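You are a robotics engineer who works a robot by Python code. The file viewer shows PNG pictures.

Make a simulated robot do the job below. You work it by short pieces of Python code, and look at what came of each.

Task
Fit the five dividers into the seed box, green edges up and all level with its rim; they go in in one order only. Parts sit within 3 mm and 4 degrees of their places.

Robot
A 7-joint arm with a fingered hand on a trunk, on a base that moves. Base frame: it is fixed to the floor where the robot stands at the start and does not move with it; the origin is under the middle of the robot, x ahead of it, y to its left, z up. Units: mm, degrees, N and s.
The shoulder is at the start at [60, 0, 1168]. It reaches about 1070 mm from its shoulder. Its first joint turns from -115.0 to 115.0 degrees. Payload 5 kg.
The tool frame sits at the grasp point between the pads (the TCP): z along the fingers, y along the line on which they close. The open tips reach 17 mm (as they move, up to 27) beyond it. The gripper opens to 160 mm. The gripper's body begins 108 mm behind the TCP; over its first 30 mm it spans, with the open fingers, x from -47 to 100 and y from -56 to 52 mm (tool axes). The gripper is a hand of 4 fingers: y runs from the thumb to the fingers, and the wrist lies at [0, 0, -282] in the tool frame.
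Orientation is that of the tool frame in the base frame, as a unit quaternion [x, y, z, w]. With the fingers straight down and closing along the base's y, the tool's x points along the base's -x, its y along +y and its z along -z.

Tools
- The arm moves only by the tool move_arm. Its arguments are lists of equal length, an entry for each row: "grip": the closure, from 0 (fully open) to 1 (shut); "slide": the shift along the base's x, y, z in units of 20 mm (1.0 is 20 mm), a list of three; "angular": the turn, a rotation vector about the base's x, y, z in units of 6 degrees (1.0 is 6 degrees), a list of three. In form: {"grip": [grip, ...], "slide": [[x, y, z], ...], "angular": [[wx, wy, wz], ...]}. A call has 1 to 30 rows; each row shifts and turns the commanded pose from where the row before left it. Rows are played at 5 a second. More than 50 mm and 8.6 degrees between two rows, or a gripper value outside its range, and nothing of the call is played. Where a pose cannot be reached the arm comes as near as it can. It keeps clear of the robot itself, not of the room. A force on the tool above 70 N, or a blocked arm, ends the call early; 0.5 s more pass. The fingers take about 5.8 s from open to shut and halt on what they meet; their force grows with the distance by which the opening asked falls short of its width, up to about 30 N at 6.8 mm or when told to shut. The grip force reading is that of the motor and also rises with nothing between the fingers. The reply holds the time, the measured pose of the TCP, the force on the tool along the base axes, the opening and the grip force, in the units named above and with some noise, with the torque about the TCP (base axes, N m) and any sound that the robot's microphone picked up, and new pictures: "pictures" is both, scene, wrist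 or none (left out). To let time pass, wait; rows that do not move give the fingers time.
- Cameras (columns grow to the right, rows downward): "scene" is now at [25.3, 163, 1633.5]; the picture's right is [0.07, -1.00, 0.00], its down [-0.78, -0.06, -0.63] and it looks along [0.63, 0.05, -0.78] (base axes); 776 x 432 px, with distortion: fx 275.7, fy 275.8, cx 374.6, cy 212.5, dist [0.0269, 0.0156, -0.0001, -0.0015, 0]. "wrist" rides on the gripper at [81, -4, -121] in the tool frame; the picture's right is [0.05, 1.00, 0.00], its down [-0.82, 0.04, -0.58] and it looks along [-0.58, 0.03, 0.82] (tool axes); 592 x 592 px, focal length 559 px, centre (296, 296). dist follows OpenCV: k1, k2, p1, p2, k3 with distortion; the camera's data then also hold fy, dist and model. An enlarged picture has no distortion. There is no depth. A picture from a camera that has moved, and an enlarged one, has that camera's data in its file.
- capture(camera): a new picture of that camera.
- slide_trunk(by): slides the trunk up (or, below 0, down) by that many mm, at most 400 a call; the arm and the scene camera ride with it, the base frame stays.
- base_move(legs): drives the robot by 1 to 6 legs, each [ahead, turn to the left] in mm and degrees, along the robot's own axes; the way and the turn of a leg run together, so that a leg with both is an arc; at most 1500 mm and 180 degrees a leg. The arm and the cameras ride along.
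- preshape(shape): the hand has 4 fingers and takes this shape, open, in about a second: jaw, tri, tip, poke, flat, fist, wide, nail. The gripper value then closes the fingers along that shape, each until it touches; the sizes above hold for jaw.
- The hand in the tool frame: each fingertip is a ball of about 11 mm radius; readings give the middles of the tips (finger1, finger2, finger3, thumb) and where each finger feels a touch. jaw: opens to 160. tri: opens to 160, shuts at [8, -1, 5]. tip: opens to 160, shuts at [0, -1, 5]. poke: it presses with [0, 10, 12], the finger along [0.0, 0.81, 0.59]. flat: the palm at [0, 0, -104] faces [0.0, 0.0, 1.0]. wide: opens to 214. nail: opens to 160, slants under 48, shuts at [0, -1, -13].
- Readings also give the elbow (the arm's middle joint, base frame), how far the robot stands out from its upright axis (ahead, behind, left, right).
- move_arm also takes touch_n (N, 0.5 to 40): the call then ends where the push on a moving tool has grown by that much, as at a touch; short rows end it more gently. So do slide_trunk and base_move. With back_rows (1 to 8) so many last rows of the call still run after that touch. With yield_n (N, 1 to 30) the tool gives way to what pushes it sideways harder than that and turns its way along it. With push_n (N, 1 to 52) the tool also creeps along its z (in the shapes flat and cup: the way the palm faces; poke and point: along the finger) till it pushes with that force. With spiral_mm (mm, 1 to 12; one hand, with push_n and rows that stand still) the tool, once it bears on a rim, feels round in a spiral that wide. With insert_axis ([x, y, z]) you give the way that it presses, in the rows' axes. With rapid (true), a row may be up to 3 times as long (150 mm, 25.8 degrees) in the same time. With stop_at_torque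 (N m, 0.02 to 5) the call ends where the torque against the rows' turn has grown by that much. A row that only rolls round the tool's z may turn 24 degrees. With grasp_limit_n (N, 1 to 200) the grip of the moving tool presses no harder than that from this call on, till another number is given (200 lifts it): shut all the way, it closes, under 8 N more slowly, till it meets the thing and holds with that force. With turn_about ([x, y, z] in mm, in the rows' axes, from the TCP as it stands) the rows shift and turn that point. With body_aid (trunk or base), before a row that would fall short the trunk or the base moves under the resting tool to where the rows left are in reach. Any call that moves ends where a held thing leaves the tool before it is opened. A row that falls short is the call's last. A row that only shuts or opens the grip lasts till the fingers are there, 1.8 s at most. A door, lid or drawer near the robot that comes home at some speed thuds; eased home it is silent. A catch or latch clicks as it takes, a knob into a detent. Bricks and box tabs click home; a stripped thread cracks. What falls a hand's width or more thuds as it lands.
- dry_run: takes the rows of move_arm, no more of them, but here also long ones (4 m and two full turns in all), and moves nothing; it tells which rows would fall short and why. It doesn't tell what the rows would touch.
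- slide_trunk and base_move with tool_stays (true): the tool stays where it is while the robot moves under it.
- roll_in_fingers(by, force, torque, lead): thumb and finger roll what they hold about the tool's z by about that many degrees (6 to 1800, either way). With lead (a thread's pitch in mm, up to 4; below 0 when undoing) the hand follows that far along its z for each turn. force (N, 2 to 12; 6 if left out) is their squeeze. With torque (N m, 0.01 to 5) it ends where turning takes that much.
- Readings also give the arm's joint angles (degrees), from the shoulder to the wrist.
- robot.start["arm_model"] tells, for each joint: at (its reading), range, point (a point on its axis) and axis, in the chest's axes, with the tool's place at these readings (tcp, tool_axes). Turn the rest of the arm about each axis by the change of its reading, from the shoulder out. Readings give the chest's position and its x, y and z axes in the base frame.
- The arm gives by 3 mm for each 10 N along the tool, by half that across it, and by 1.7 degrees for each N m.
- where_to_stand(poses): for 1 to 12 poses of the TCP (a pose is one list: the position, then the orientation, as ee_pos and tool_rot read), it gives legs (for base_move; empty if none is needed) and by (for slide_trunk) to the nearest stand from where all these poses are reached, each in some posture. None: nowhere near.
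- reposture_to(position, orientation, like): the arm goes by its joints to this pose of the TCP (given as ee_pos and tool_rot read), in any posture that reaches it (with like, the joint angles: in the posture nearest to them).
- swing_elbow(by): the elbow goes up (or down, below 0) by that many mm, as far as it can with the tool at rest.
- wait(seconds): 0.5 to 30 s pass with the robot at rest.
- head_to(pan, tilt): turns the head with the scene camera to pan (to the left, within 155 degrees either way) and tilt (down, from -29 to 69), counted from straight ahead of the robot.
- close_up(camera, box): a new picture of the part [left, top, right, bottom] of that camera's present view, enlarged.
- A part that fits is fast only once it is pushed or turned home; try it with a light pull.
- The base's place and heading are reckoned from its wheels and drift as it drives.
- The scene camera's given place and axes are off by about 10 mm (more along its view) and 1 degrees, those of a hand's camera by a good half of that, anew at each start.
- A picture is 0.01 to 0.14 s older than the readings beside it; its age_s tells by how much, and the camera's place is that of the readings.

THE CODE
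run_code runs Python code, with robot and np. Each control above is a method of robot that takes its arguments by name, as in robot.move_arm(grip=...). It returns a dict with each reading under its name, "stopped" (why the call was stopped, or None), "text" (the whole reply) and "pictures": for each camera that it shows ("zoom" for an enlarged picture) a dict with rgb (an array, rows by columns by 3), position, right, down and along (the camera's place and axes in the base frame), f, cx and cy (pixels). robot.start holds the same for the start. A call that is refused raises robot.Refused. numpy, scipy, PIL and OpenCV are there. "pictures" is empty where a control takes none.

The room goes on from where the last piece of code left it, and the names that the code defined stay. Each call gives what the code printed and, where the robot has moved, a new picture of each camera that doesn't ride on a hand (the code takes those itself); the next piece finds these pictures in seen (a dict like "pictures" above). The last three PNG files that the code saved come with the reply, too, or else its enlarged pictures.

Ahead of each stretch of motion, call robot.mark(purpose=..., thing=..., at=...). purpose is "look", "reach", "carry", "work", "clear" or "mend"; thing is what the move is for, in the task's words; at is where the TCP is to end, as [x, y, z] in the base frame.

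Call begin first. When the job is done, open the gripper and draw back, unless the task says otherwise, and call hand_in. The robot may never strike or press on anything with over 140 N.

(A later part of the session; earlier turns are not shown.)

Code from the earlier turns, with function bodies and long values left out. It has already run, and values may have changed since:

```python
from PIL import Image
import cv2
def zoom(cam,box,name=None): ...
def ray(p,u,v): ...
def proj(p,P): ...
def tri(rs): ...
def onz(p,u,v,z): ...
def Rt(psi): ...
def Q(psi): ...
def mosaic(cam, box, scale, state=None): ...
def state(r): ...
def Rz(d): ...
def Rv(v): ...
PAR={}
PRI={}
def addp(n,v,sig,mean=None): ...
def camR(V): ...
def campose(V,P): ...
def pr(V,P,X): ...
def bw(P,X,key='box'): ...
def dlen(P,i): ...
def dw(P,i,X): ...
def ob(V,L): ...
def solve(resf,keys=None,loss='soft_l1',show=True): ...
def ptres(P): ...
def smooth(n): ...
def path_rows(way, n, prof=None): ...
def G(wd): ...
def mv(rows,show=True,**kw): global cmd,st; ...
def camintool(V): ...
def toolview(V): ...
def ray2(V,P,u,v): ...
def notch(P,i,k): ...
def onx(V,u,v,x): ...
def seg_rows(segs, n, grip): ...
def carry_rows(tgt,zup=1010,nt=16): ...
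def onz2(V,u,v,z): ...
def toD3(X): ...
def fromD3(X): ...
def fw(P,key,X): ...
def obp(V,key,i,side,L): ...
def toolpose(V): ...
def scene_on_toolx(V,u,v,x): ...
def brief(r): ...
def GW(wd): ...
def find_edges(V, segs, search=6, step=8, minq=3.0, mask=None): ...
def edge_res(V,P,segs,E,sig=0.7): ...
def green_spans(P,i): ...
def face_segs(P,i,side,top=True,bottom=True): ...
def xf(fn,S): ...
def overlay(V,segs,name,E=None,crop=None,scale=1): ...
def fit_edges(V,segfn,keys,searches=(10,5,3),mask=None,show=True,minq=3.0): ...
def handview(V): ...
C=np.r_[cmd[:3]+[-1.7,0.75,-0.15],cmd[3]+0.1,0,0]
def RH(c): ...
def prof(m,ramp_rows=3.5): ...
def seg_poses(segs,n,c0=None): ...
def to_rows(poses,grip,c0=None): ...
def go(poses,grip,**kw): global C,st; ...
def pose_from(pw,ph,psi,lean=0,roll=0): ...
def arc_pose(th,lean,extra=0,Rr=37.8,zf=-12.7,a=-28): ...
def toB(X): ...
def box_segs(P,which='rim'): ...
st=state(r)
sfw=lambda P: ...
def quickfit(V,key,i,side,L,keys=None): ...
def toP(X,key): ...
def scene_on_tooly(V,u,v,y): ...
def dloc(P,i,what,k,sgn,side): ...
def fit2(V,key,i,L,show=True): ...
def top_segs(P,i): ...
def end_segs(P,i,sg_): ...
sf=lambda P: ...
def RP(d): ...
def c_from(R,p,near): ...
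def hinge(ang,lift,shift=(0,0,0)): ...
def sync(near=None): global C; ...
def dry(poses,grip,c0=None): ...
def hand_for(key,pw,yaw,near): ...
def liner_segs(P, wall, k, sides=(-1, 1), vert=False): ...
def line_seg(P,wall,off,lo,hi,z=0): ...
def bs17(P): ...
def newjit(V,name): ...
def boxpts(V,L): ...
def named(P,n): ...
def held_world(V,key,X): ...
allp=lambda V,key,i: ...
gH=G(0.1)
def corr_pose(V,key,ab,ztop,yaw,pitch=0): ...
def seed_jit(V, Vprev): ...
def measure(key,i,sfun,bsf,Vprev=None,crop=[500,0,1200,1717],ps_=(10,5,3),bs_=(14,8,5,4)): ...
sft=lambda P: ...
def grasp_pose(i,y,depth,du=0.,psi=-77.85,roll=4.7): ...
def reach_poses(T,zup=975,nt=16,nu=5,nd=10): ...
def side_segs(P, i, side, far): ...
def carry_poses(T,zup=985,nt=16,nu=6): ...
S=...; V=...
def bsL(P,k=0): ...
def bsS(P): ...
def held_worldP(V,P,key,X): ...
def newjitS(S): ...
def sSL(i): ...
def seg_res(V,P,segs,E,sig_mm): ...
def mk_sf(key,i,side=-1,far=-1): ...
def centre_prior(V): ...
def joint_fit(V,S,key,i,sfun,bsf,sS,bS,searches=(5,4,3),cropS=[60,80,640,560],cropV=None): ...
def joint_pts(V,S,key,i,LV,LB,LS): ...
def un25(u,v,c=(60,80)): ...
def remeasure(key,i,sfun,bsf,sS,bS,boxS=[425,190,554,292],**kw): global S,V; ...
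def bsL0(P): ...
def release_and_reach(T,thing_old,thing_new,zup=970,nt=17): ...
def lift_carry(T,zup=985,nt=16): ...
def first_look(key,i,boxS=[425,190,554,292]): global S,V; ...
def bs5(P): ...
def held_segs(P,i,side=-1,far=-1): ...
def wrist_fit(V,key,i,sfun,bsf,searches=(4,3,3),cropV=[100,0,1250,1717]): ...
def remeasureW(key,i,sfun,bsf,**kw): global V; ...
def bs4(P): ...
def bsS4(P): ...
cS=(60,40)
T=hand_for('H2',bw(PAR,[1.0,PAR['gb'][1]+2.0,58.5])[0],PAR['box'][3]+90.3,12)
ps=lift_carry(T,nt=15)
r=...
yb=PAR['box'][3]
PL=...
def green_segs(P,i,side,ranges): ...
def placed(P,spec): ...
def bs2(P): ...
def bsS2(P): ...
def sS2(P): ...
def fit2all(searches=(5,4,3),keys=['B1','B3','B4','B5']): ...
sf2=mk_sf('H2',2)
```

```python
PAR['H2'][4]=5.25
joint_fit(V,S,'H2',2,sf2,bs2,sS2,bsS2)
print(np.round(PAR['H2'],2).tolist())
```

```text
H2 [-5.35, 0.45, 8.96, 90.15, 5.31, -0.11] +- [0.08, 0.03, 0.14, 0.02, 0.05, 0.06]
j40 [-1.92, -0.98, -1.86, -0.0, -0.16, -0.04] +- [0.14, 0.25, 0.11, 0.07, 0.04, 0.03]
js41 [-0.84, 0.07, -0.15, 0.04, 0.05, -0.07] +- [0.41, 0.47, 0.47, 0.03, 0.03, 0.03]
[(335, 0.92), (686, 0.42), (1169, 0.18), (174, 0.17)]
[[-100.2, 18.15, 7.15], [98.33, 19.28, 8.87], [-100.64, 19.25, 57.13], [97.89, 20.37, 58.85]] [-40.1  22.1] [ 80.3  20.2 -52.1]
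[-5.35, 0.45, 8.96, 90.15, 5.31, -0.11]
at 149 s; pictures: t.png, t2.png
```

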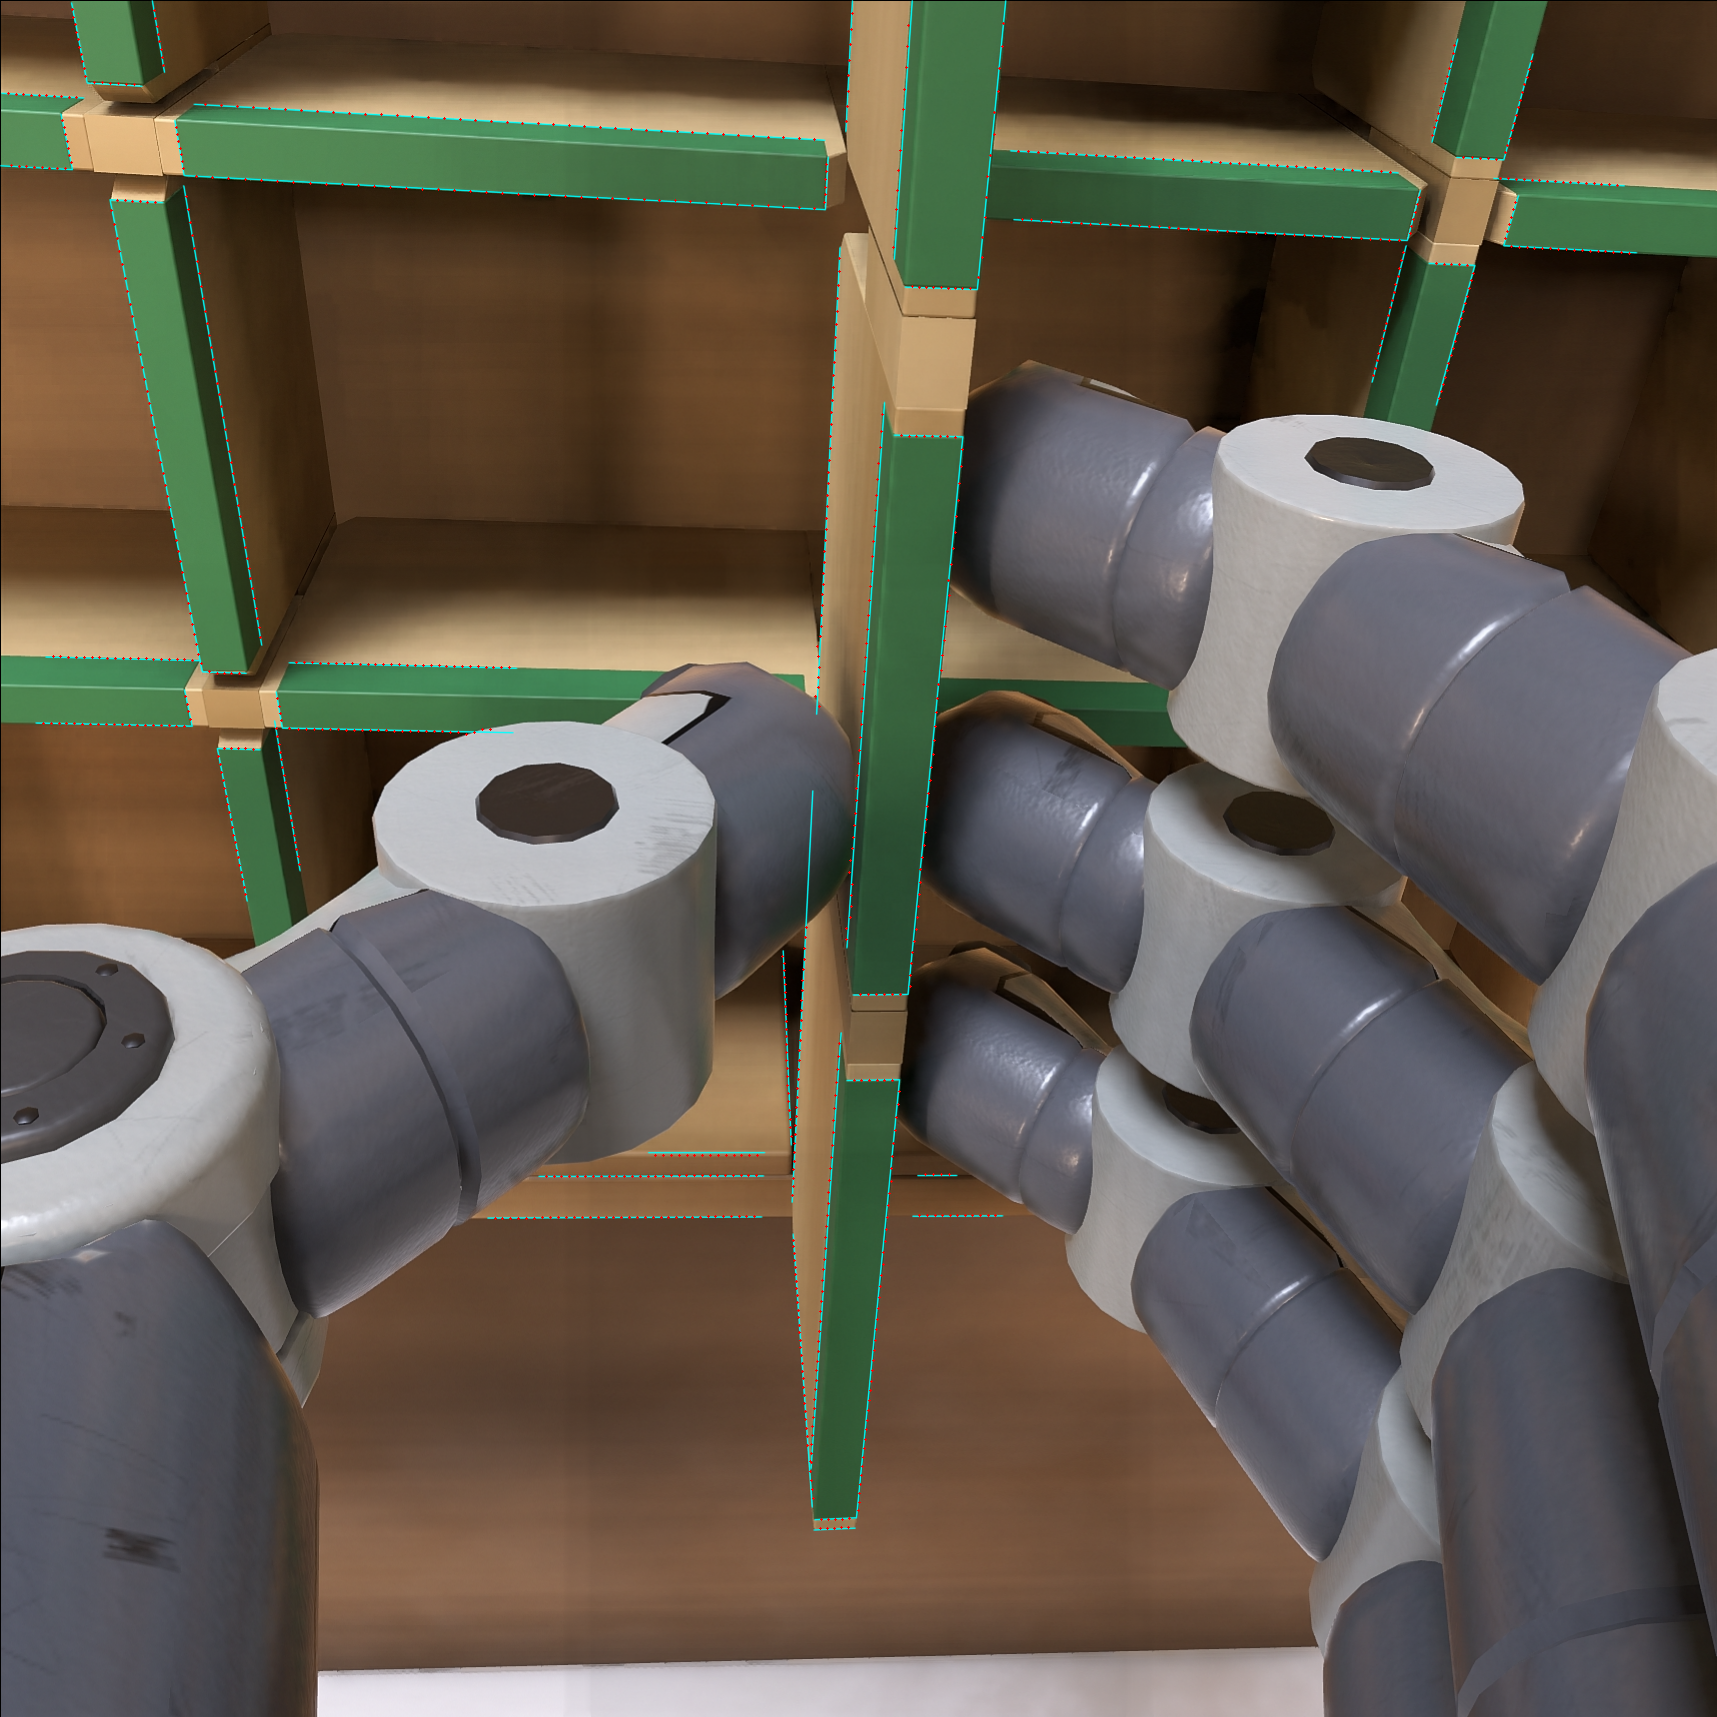

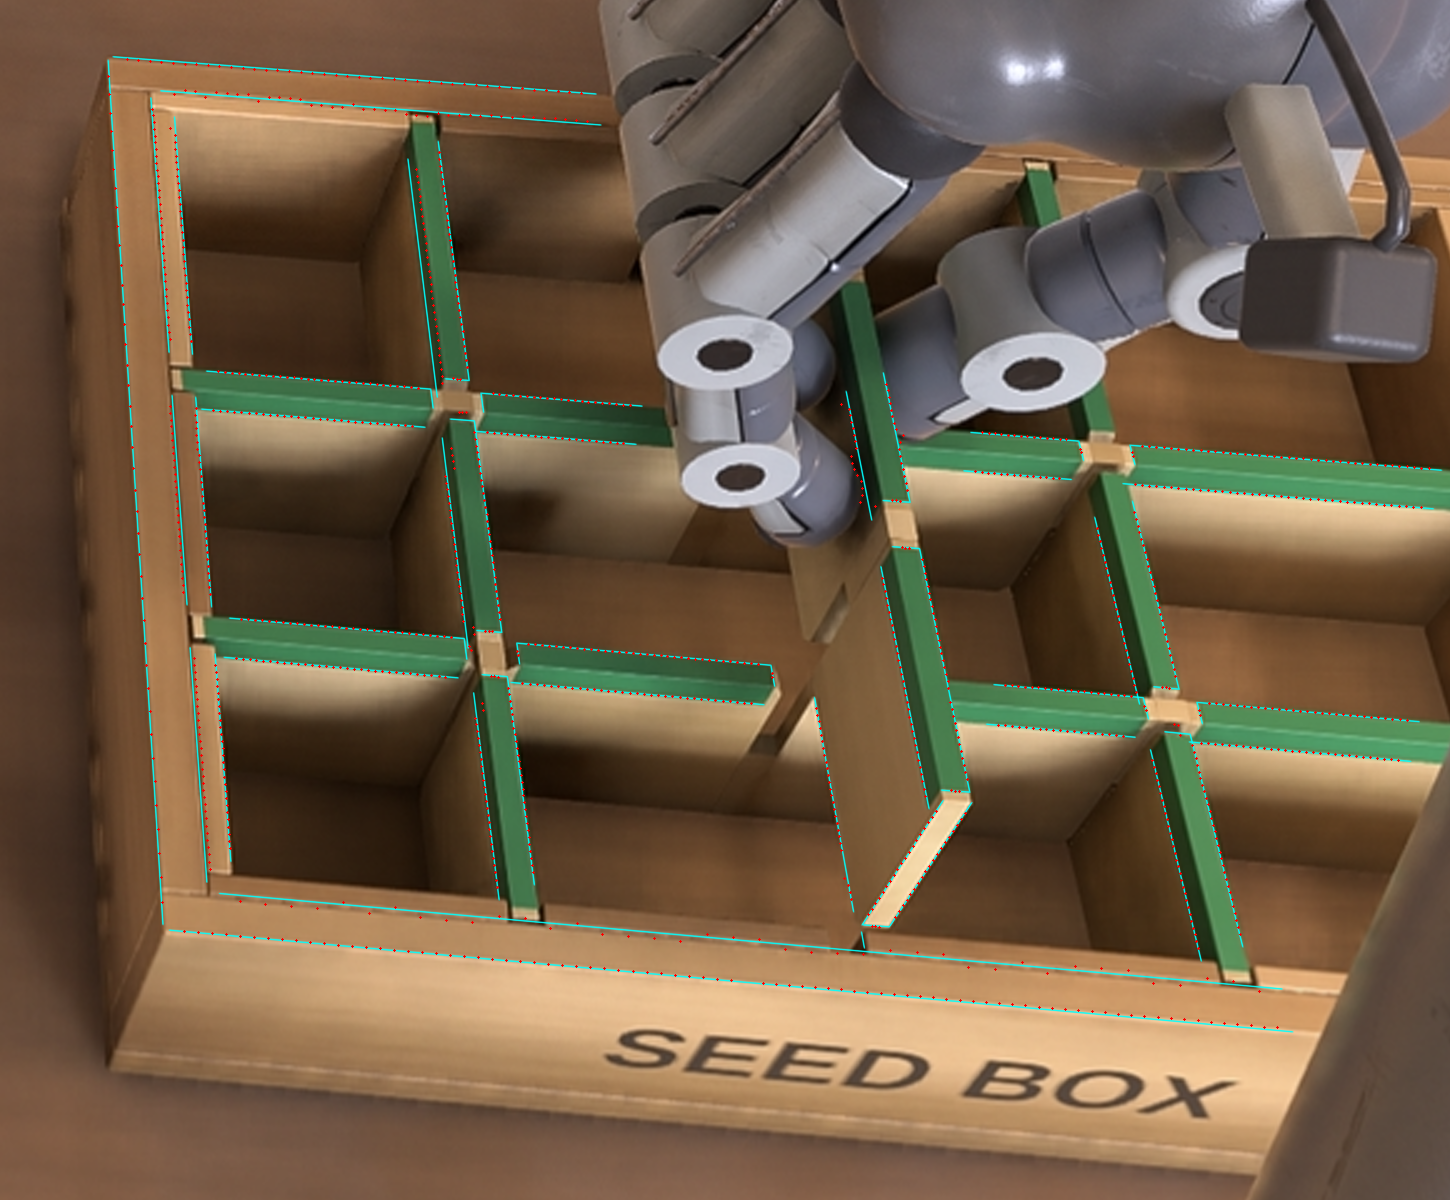

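```python
PRI['H2']=(PAR['H2'].copy(),np.array([.5,1,.5,1,1,.3]))
T=corr_pose(V,'H2',(0,PAR['gb'][1]),52.5,PAR['box'][3]+90); d=T-C; print(np.round(T,2).tolist(),np.round(d,2).tolist())
dl=d.copy(); dl[2]=0
go(seg_poses([(0,3,dl),(2,5,[0,0,d[2],0,0,0])],5),gH)
remeasure('H2',2,sf2,bs2,sS2,bsS2)
```

```text
[697.69, 22.99, 963.32, 12.74, -0.28, 5.46] [1.15, 0.79, -5.53, -0.32, -0.49, 1.26]
C [697.7  23.  963.3  12.7  -0.3   5.5] err [ 1.1 -2.3  0.1] [0.02, -0.2, 0.02] stopped None
  time_s 150.3
  ee_pos [698.8, 20.7, 963.4]
  wrist_force [-0.6, -0.4, -0.9]
  torque [0.02, 0.03, -0.03]
  grip_width 4.8
  gripper_force 5.5
  fingertips [[29.9, 12.2, 5.7], [0.4, 10.9, 6.4], [-30.7, 10.7, 6.5], [0.3, -14.7, 2.2]]
  touch [[30.2, 1.5, 5.3], [0.6, 2.2, 5.2], [-30.6, 1.5, 5.0], [-0.2, -2.8, 5.0]]
  joint angles [14.5, 23.8, -6.1, 113.6, -3.0, 52.3, -129.7]
H2 [-5.45, 0.48, 8.95, 89.91, 5.42, -0.47] +- [0.08, 0.03, 0.13, 0.02, 0.05, 0.06]
j42 [-2.41, -1.03, -0.14, -0.02, -0.22, -0.06] +- [0.14, 0.24, 0.11, 0.07, 0.04, 0.03]
js43 [-0.9, 0.07, -0.15, 0.03, 0.04, -0.07] +- [0.41, 0.47, 0.47, 0.03, 0.03, 0.03]
[(334, 0.91), (676, 0.46), (1167, 0.18), (174, 0.19)]
[[-98.9, 20.74, 1.39], [99.63, 20.68, 3.61], [-99.46, 20.81, 51.38], [99.07, 20.76, 53.6]] [-40.1  22.1] [ 80.3  20.2 -52.1]
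at 150 s; pictures: scene, t.png, t2.png
```

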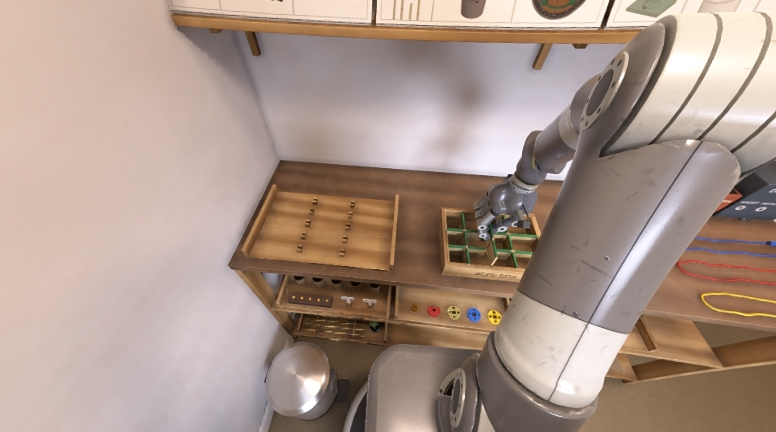

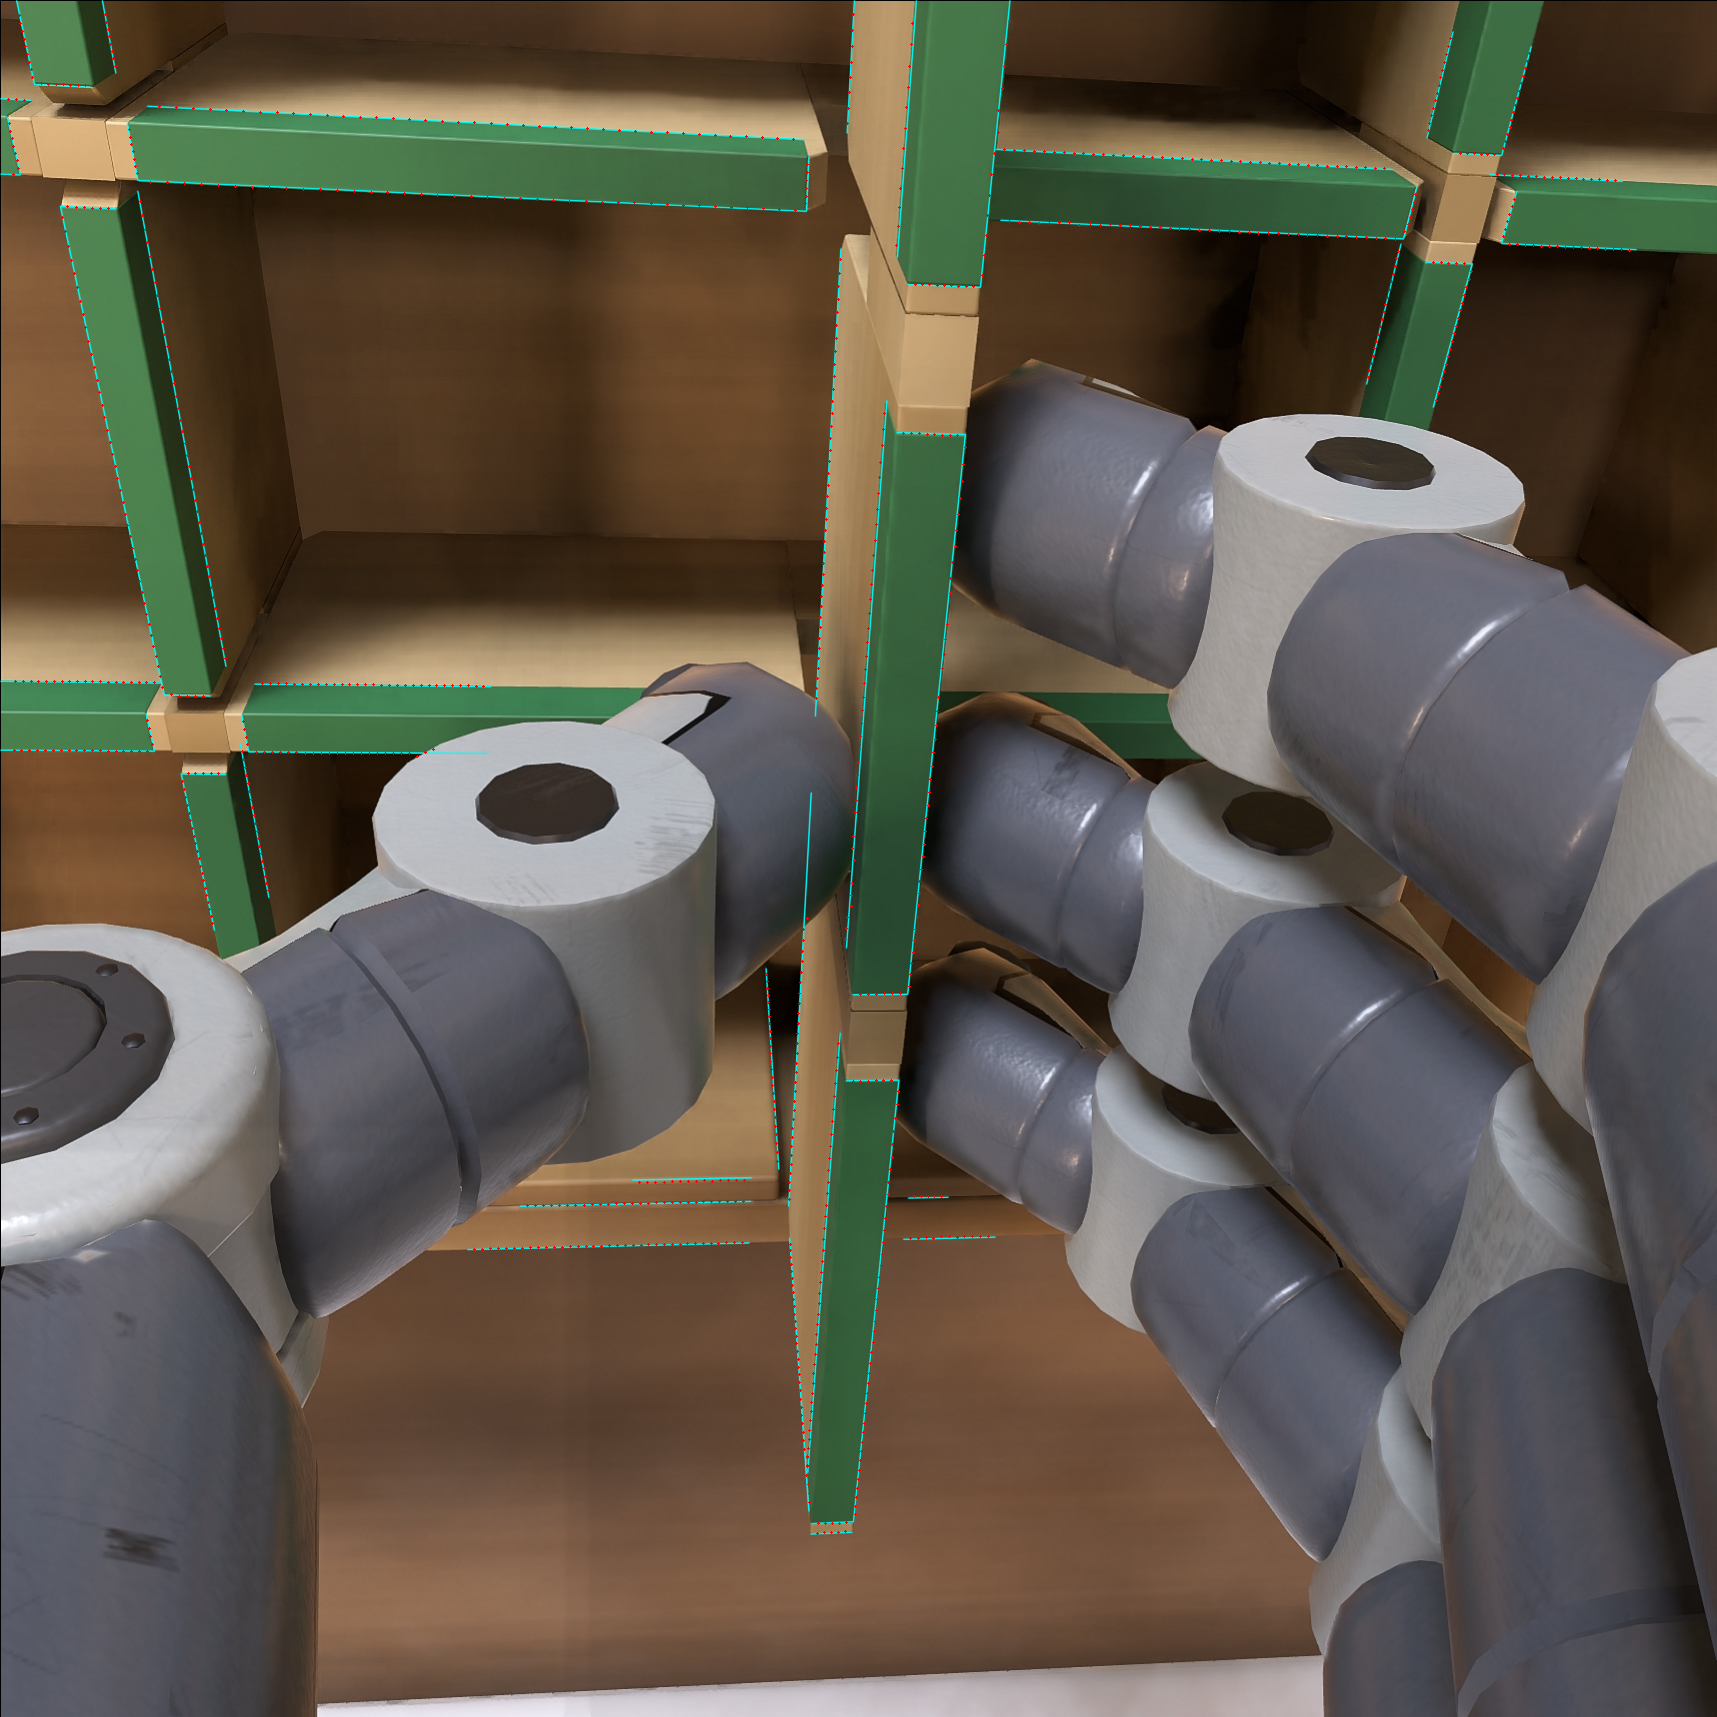

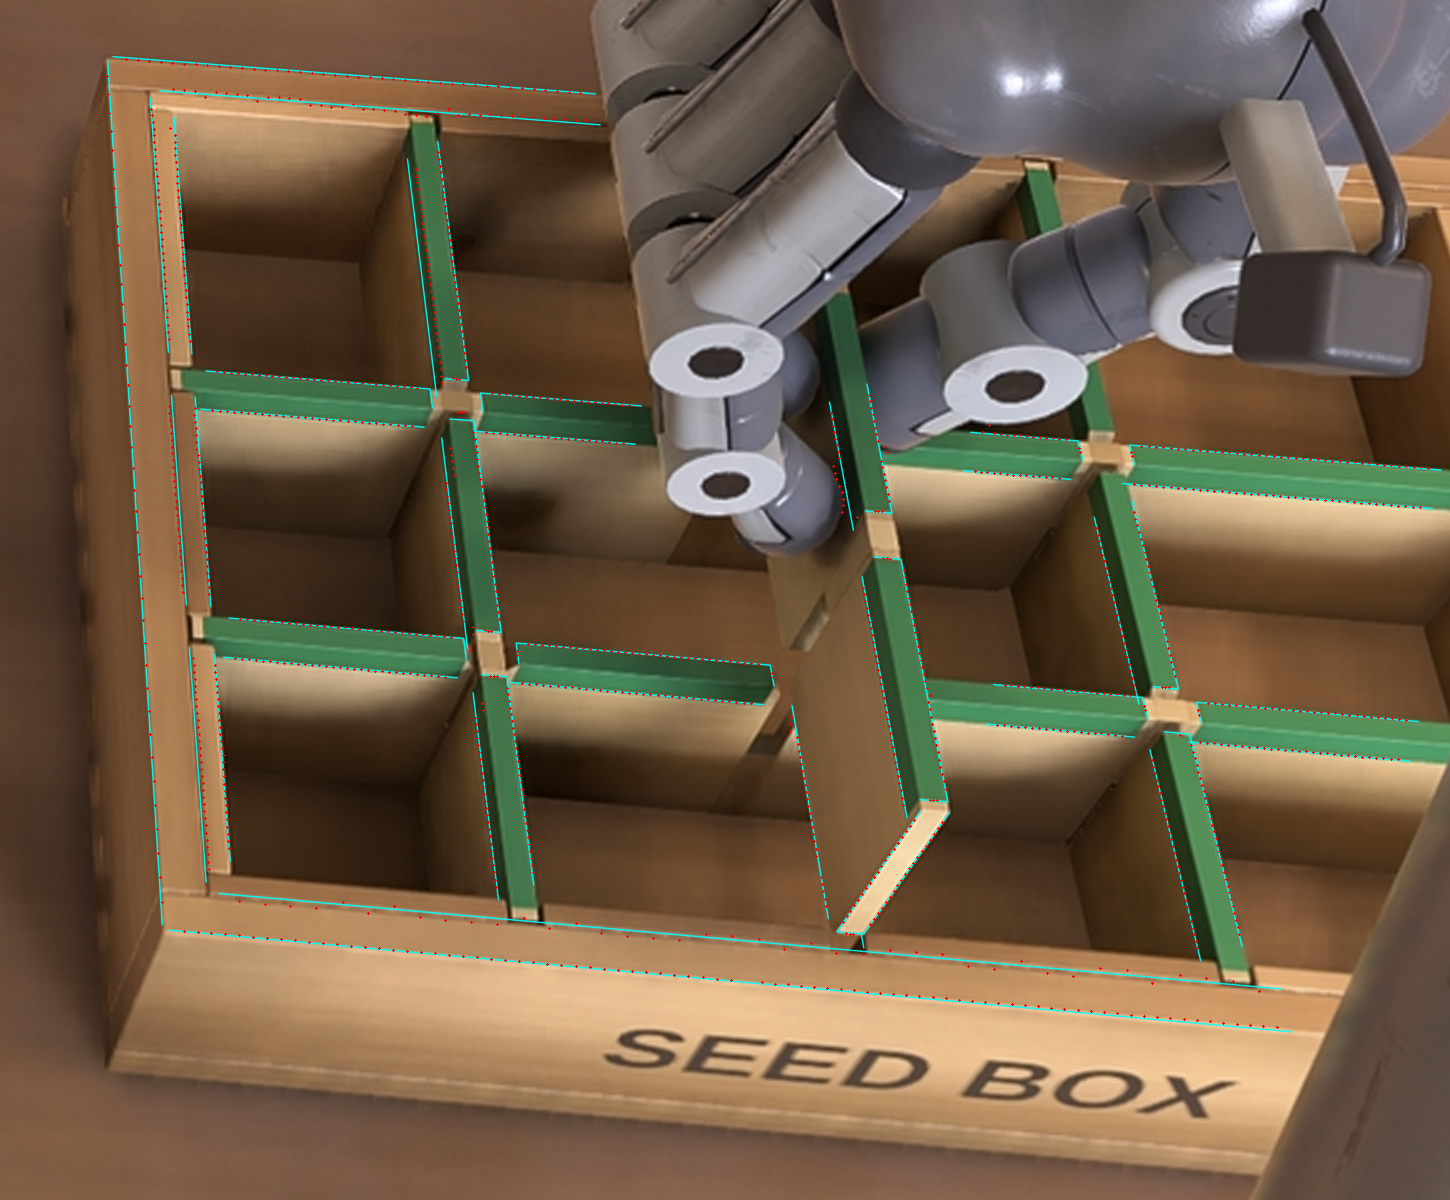

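```python
PRI['H2']=(PAR['H2'].copy(),np.array([2,2,2,2,2,2.]))
T=corr_pose(V,'H2',(0,PAR['gb'][1]+0.05),52.5,PAR['box'][3]+90); d=T-C; print(np.round(T,2).tolist(),np.round(d,2).tolist())
dl=d.copy(); dl[2]=0
go(seg_poses([(0,2,dl),(2,7,[0,0,d[2]-8,0,0,0])],7),gH,touch_n=3)
remeasure('H2',2,sf2,bs2,sS2,bsS2)
```

```text
[697.9, 22.47, 963.26, 12.76, -0.92, 5.55] [0.21, -0.52, -0.05, 0.02, -0.64, 0.09]
C [697.9  22.5 955.3  12.8  -0.9   5.5] err [ 1.1 -1.2  0.2] [-0.08, -0.52, 0.13] stopped None
  time_s 152.2
  ee_pos [699.0, 21.3, 955.5]
  wrist_force [0.3, 1.5, -0.9]
  torque [-0.01, -0.01, 0.01]
  grip_width 4.8
  gripper_force 5.0
  fingertips [[29.9, 12.2, 5.7], [0.4, 10.9, 6.4], [-30.7, 10.7, 6.5], [0.3, -14.7, 2.2]]
  touch [[30.4, 2.1, 5.6], [0.4, 2.1, 5.1], [-31.0, 2.3, 4.6], [-0.3, -2.7, 5.0]]
  joint angles [14.5, 24.9, -6.1, 113.3, -3.0, 51.8, -129.4]
H2 [-5.42, 0.51, 8.92, 89.99, 5.59, -0.46] +- [0.08, 0.03, 0.14, 0.02, 0.05, 0.06]
j44 [-0.41, -2.2, -0.07, 0.07, -0.18, -0.11] +- [0.14, 0.24, 0.11, 0.07, 0.05, 0.03]
js45 [-1.02, 0.18, -0.1, 0.04, 0.04, -0.07] +- [0.42, 0.48, 0.48, 0.03, 0.03, 0.03]
[(334, 0.91), (658, 0.48), (1165, 0.18), (174, 0.22)]
[[-98.53, 20.42, -5.96], [100.01, 20.78, -5.57], [-98.63, 20.67, 44.04], [99.91, 21.03, 44.43]] [-40.1  22.1] [ 80.3  20.2 -52.1]
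at 152 s; pictures: scene, t.png, t2.png
```

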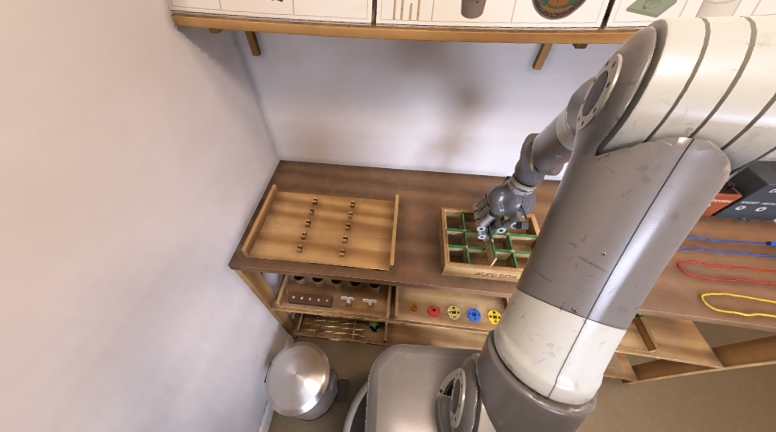

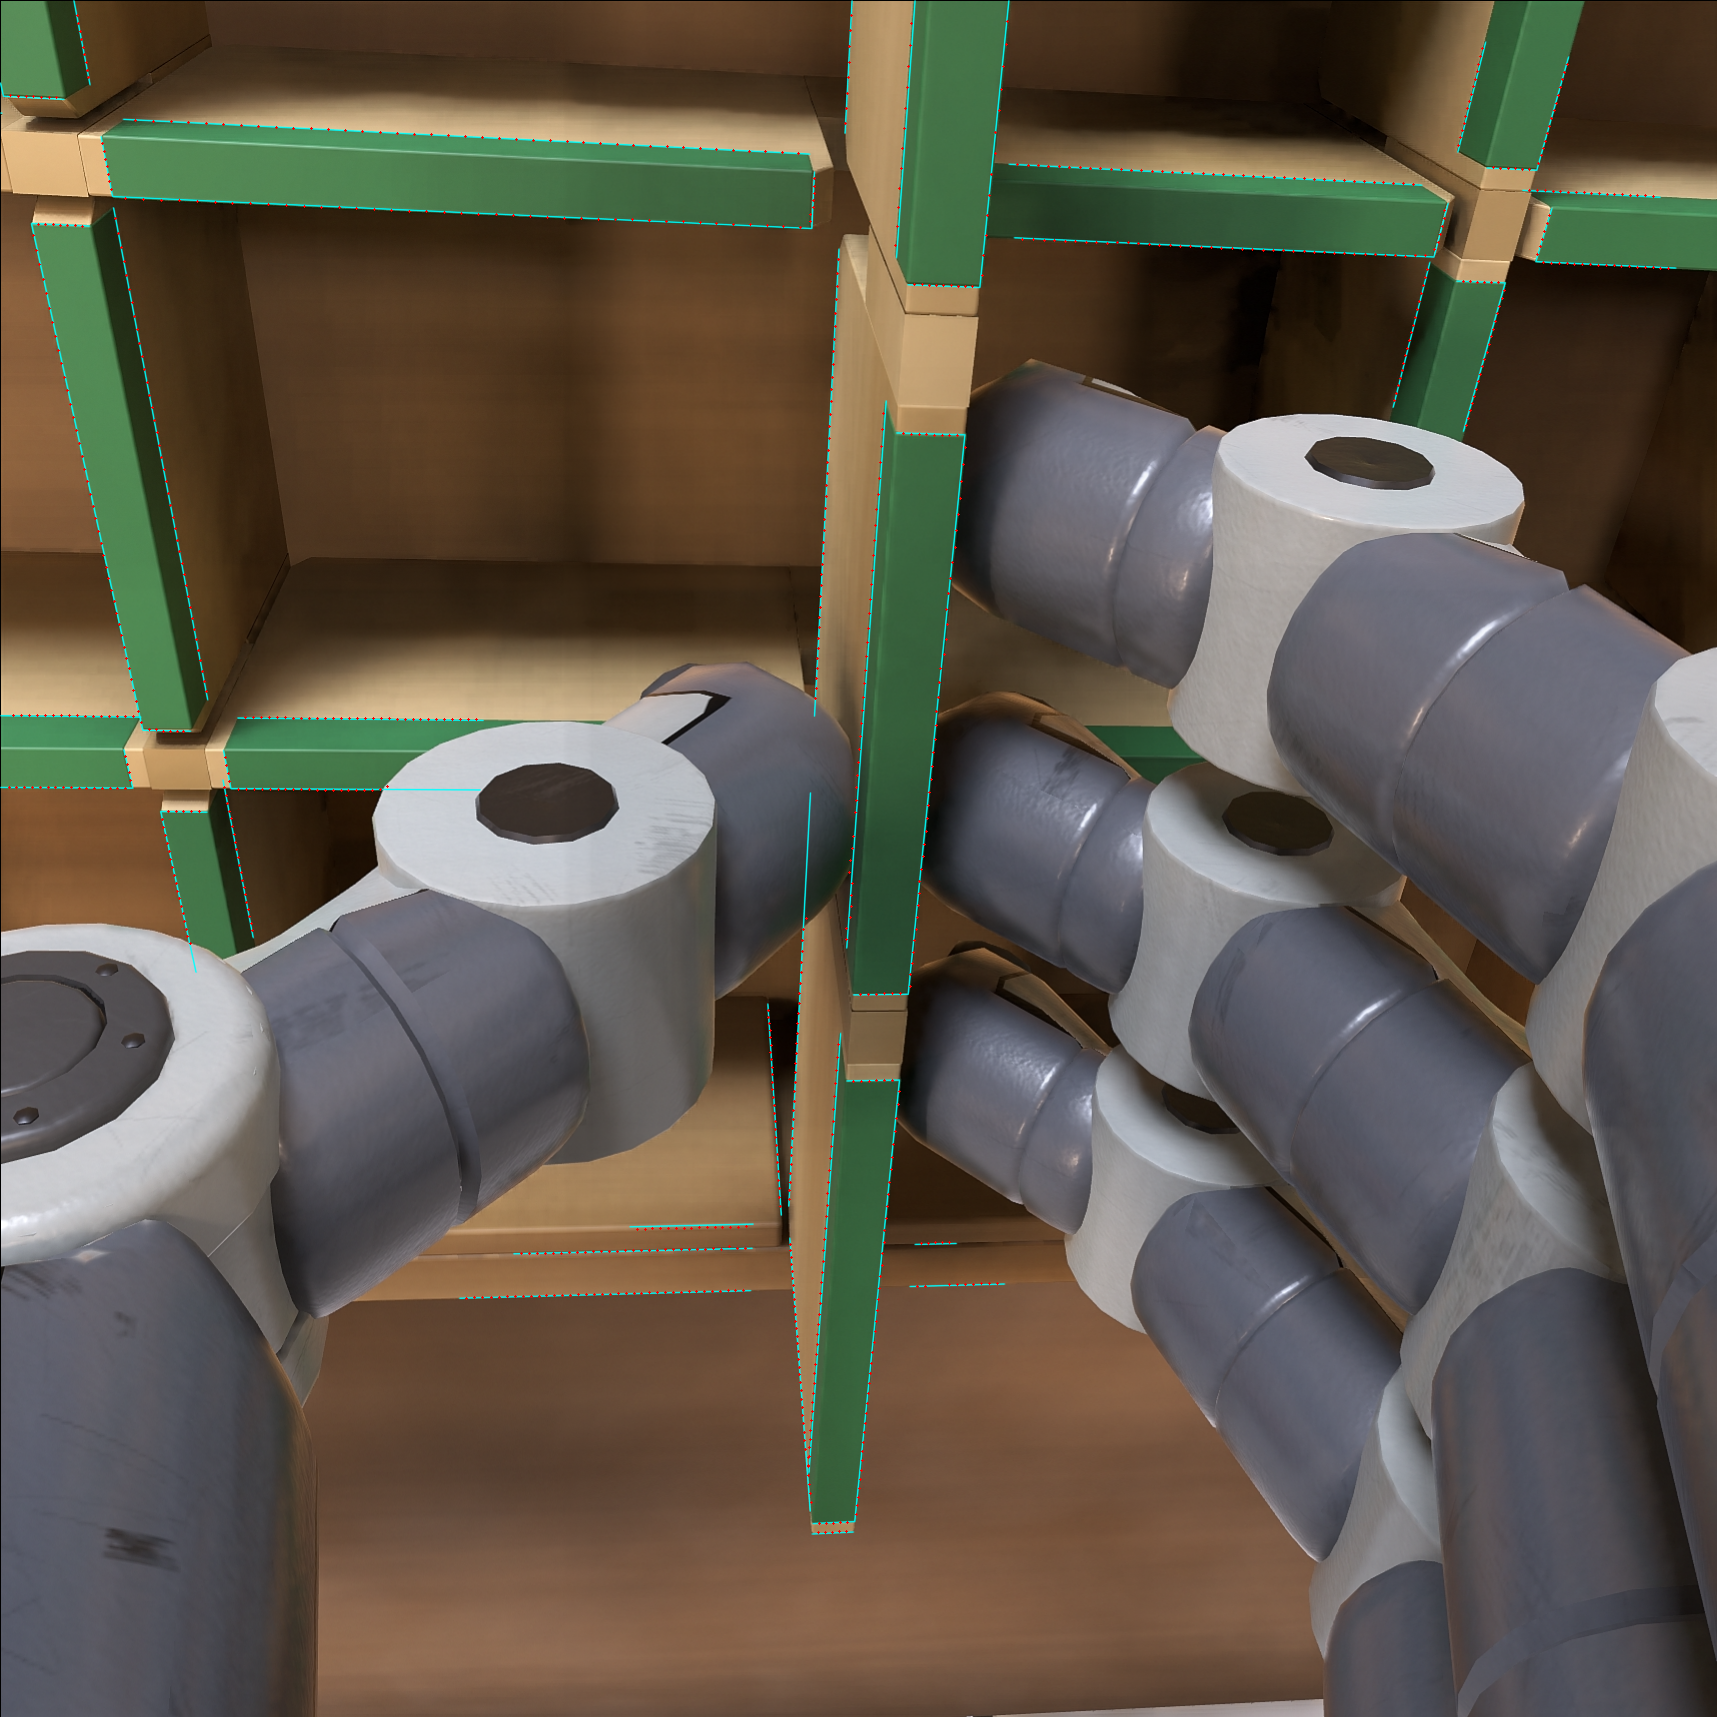

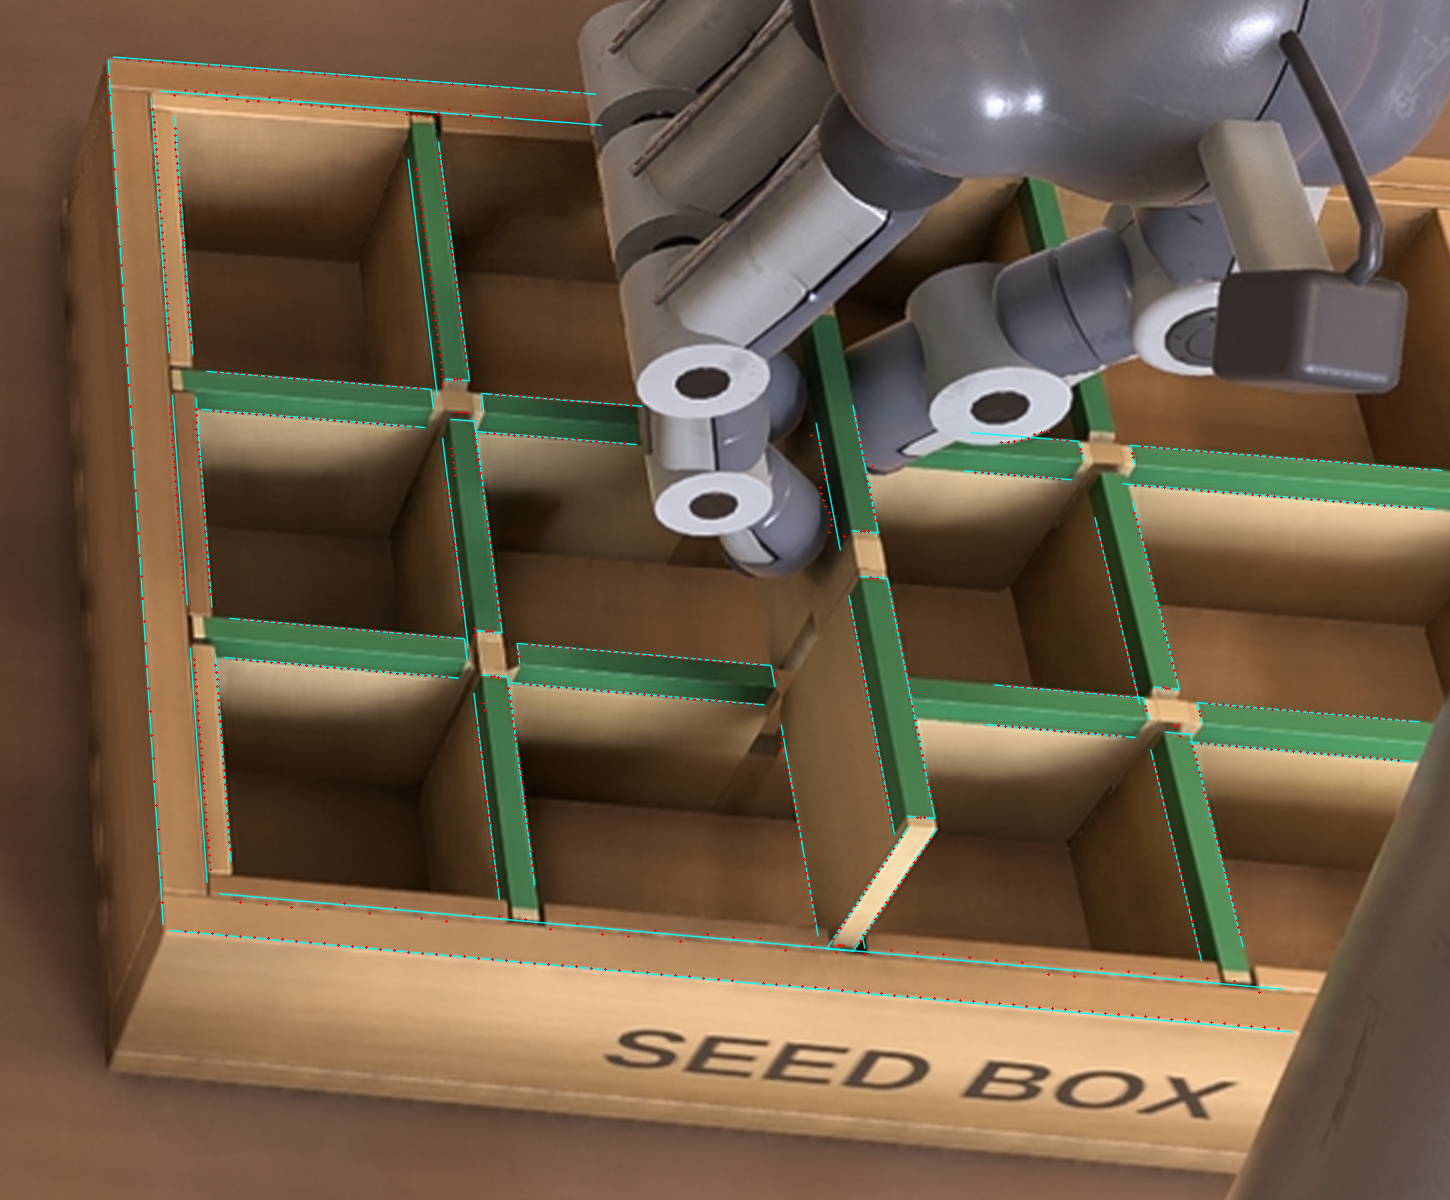

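```python
T=corr_pose(V,'H2',(0.4,PAR['gb'][1]+0.2),18.0,PAR['box'][3]+90); d=T-C; print(np.round(T,2).tolist(),np.round(d,2).tolist())
r=go(seg_poses([(0,8,d)],8),gH,touch_n=4)
print(r['text'][-400:])
S=mosaic('scene',[425,190,554,292],6,st)
Image.fromarray(cv2.resize(S['rgb'][80:560,60:640],None,fx=2,fy=2,interpolation=cv2.INTER_CUBIC)).save('t2.png')
Image.fromarray(robot.capture(camera='wrist')['pictures']['wrist']['rgb']).save('t.png')
```

```text
[697.75, 21.97, 929.02, 12.66, -1.03, 5.83] [-0.15, -0.5, -26.24, -0.1, -0.11, 0.28]
C [697.7  22.  929.   12.7  -1.    5.8] err [ 1.3 -1.6 -0.1] [-0.16, -0.2, 0.14] stopped None
  time_s 154.0
  ee_pos [699.0, 20.4, 928.9]
  wrist_force [-0.3, 0.1, 0.1]
  torque [0.05, 0.0, -0.01]
  grip_width 4.2
  gripper_force 4.4
  fingertips [[30.0, 10.9, 6.1], [0.4, 10.9, 6.4], [-29.7, 12.1, 6.6], [-0.1, -13.3, 4.4]]
  touch [[29.5, 2.2, 5.2], [0.1, 1.5, 5.7], [-30.0, 2.7, 4.8], [0.0, -2.9, 5.1]]
  joint angles [15.2, 28.0, -5.4, 113.4, -1.4, 48.7, -129.4]
0, -5.4, 113.4, -1.4, 48.7, -129.4]
elbow: [435.8, 29.5, 1490.2]
joints allow a turn about the tool's z of: [360.0, -80.0]
trunk travel left (down, up): [-777.0, 213.0]
robot x, y, heading: [162.7, 19.6, 14.7]
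stands out: [591.0, 302.0, 345.0, 345.0]
chest position: [161.2, 22.4, 1167.6]
chest axes: [[0.9664, 0.2572, -0.0001], [-0.2572, 0.9664, 0.0], [0.0001, 0.0, 1.0]]
head pan, tilt: [4.2, 51.1]
at 154 s; pictures: scene, t2.png, t.png
```

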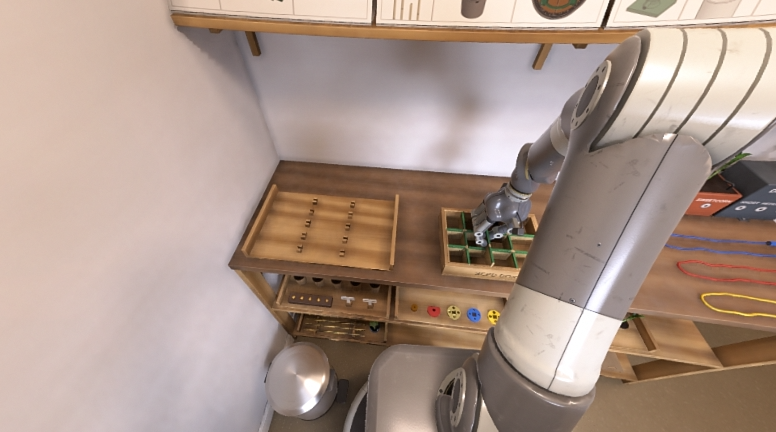

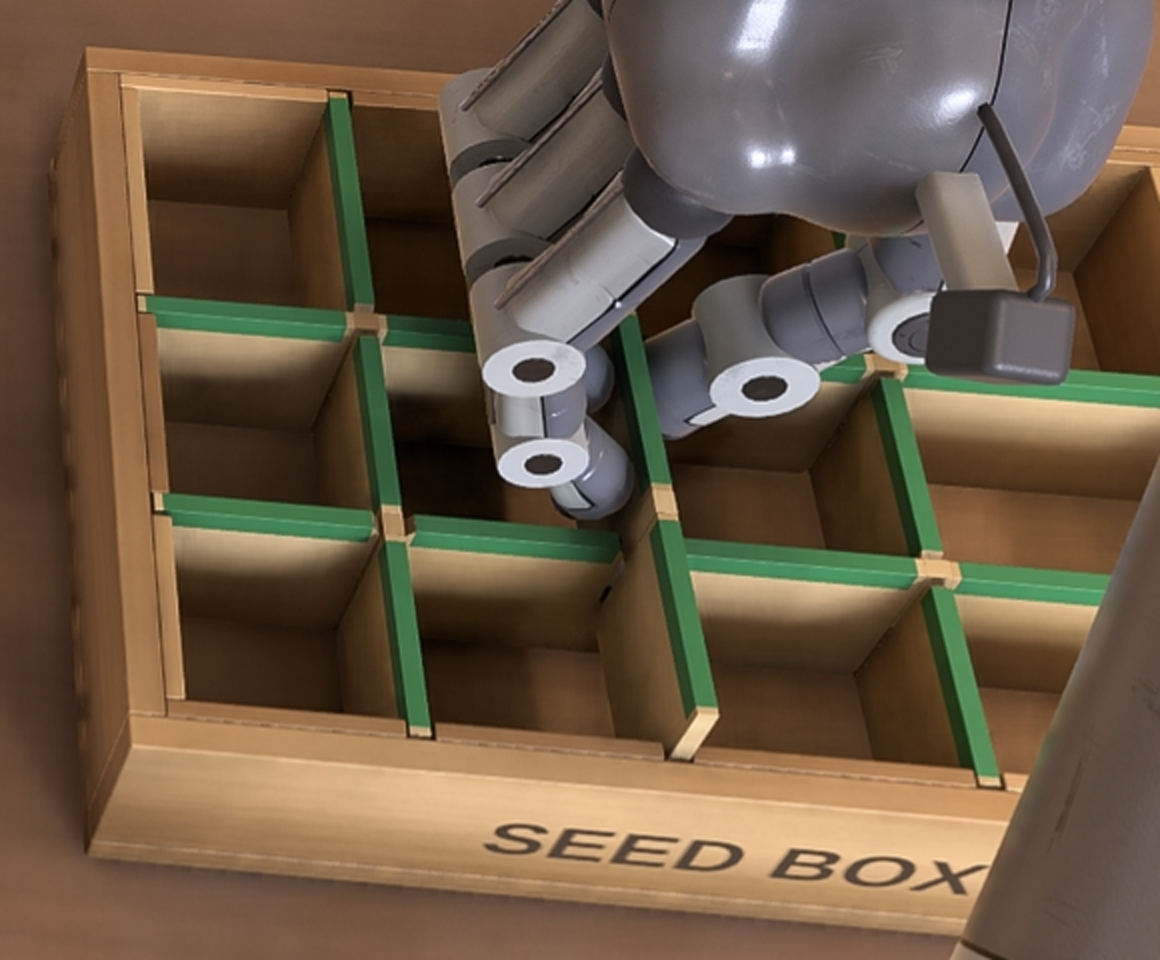

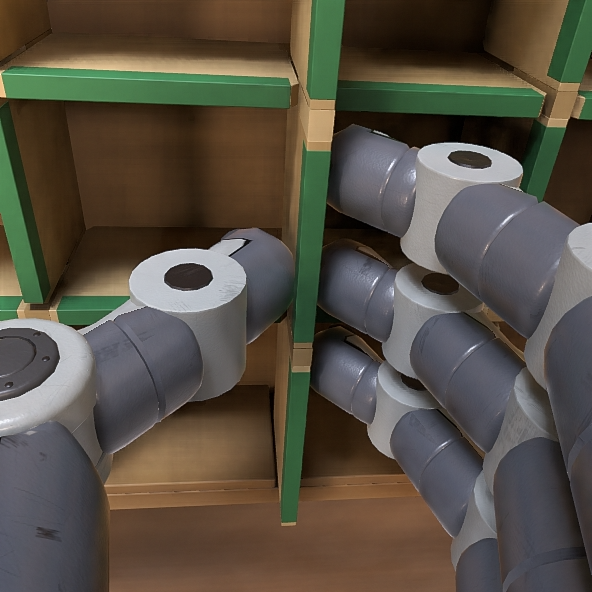

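```python
robot.mark(purpose='clear',thing='last divider (short, both notches down)',at=[float(x) for x in C[:3]])
r=go([C],G(14.5))
print([l for l in r['text'].split('\n') if 'sound' in l.lower() or 'heard' in l.lower()])
S=mosaic('scene',[425,190,554,292],6,st)
Image.fromarray(cv2.resize(S['rgb'][80:560,60:640],None,fx=2,fy=2,interpolation=cv2.INTER_CUBIC)).save('t2.png')
V=mosaic('wrist',[0,0,592,592],2.0,st)
Image.fromarray(V['rgb']).save('t.png')
```

```text
C [697.7  22.  929.   12.7  -1.    5.8] err [ 1.4 -1.6 -0.1] [-0.16, -0.2, 0.14] stopped None
  time_s 155.2
  ee_pos [699.1, 20.4, 928.9]
  wrist_force [0.0, 0.5, 0.2]
  mean force [-0.2, -0.01, -0.04]
  torque [0.0, 0.01, -0.01]
  grip_width 14.3
  gripper_force 0.0
  fingertips [[30.3, 17.4, 5.9], [-0.1, 17.5, 6.1], [-30.0, 17.3, 5.6], [0.3, -20.4, 4.2]]
  joint angles [15.3, 28.0, -5.4, 113.4, -1.3, 48.7, -129.4]
[]
at 155 s; pictures: scene, t2.png, t.png
```

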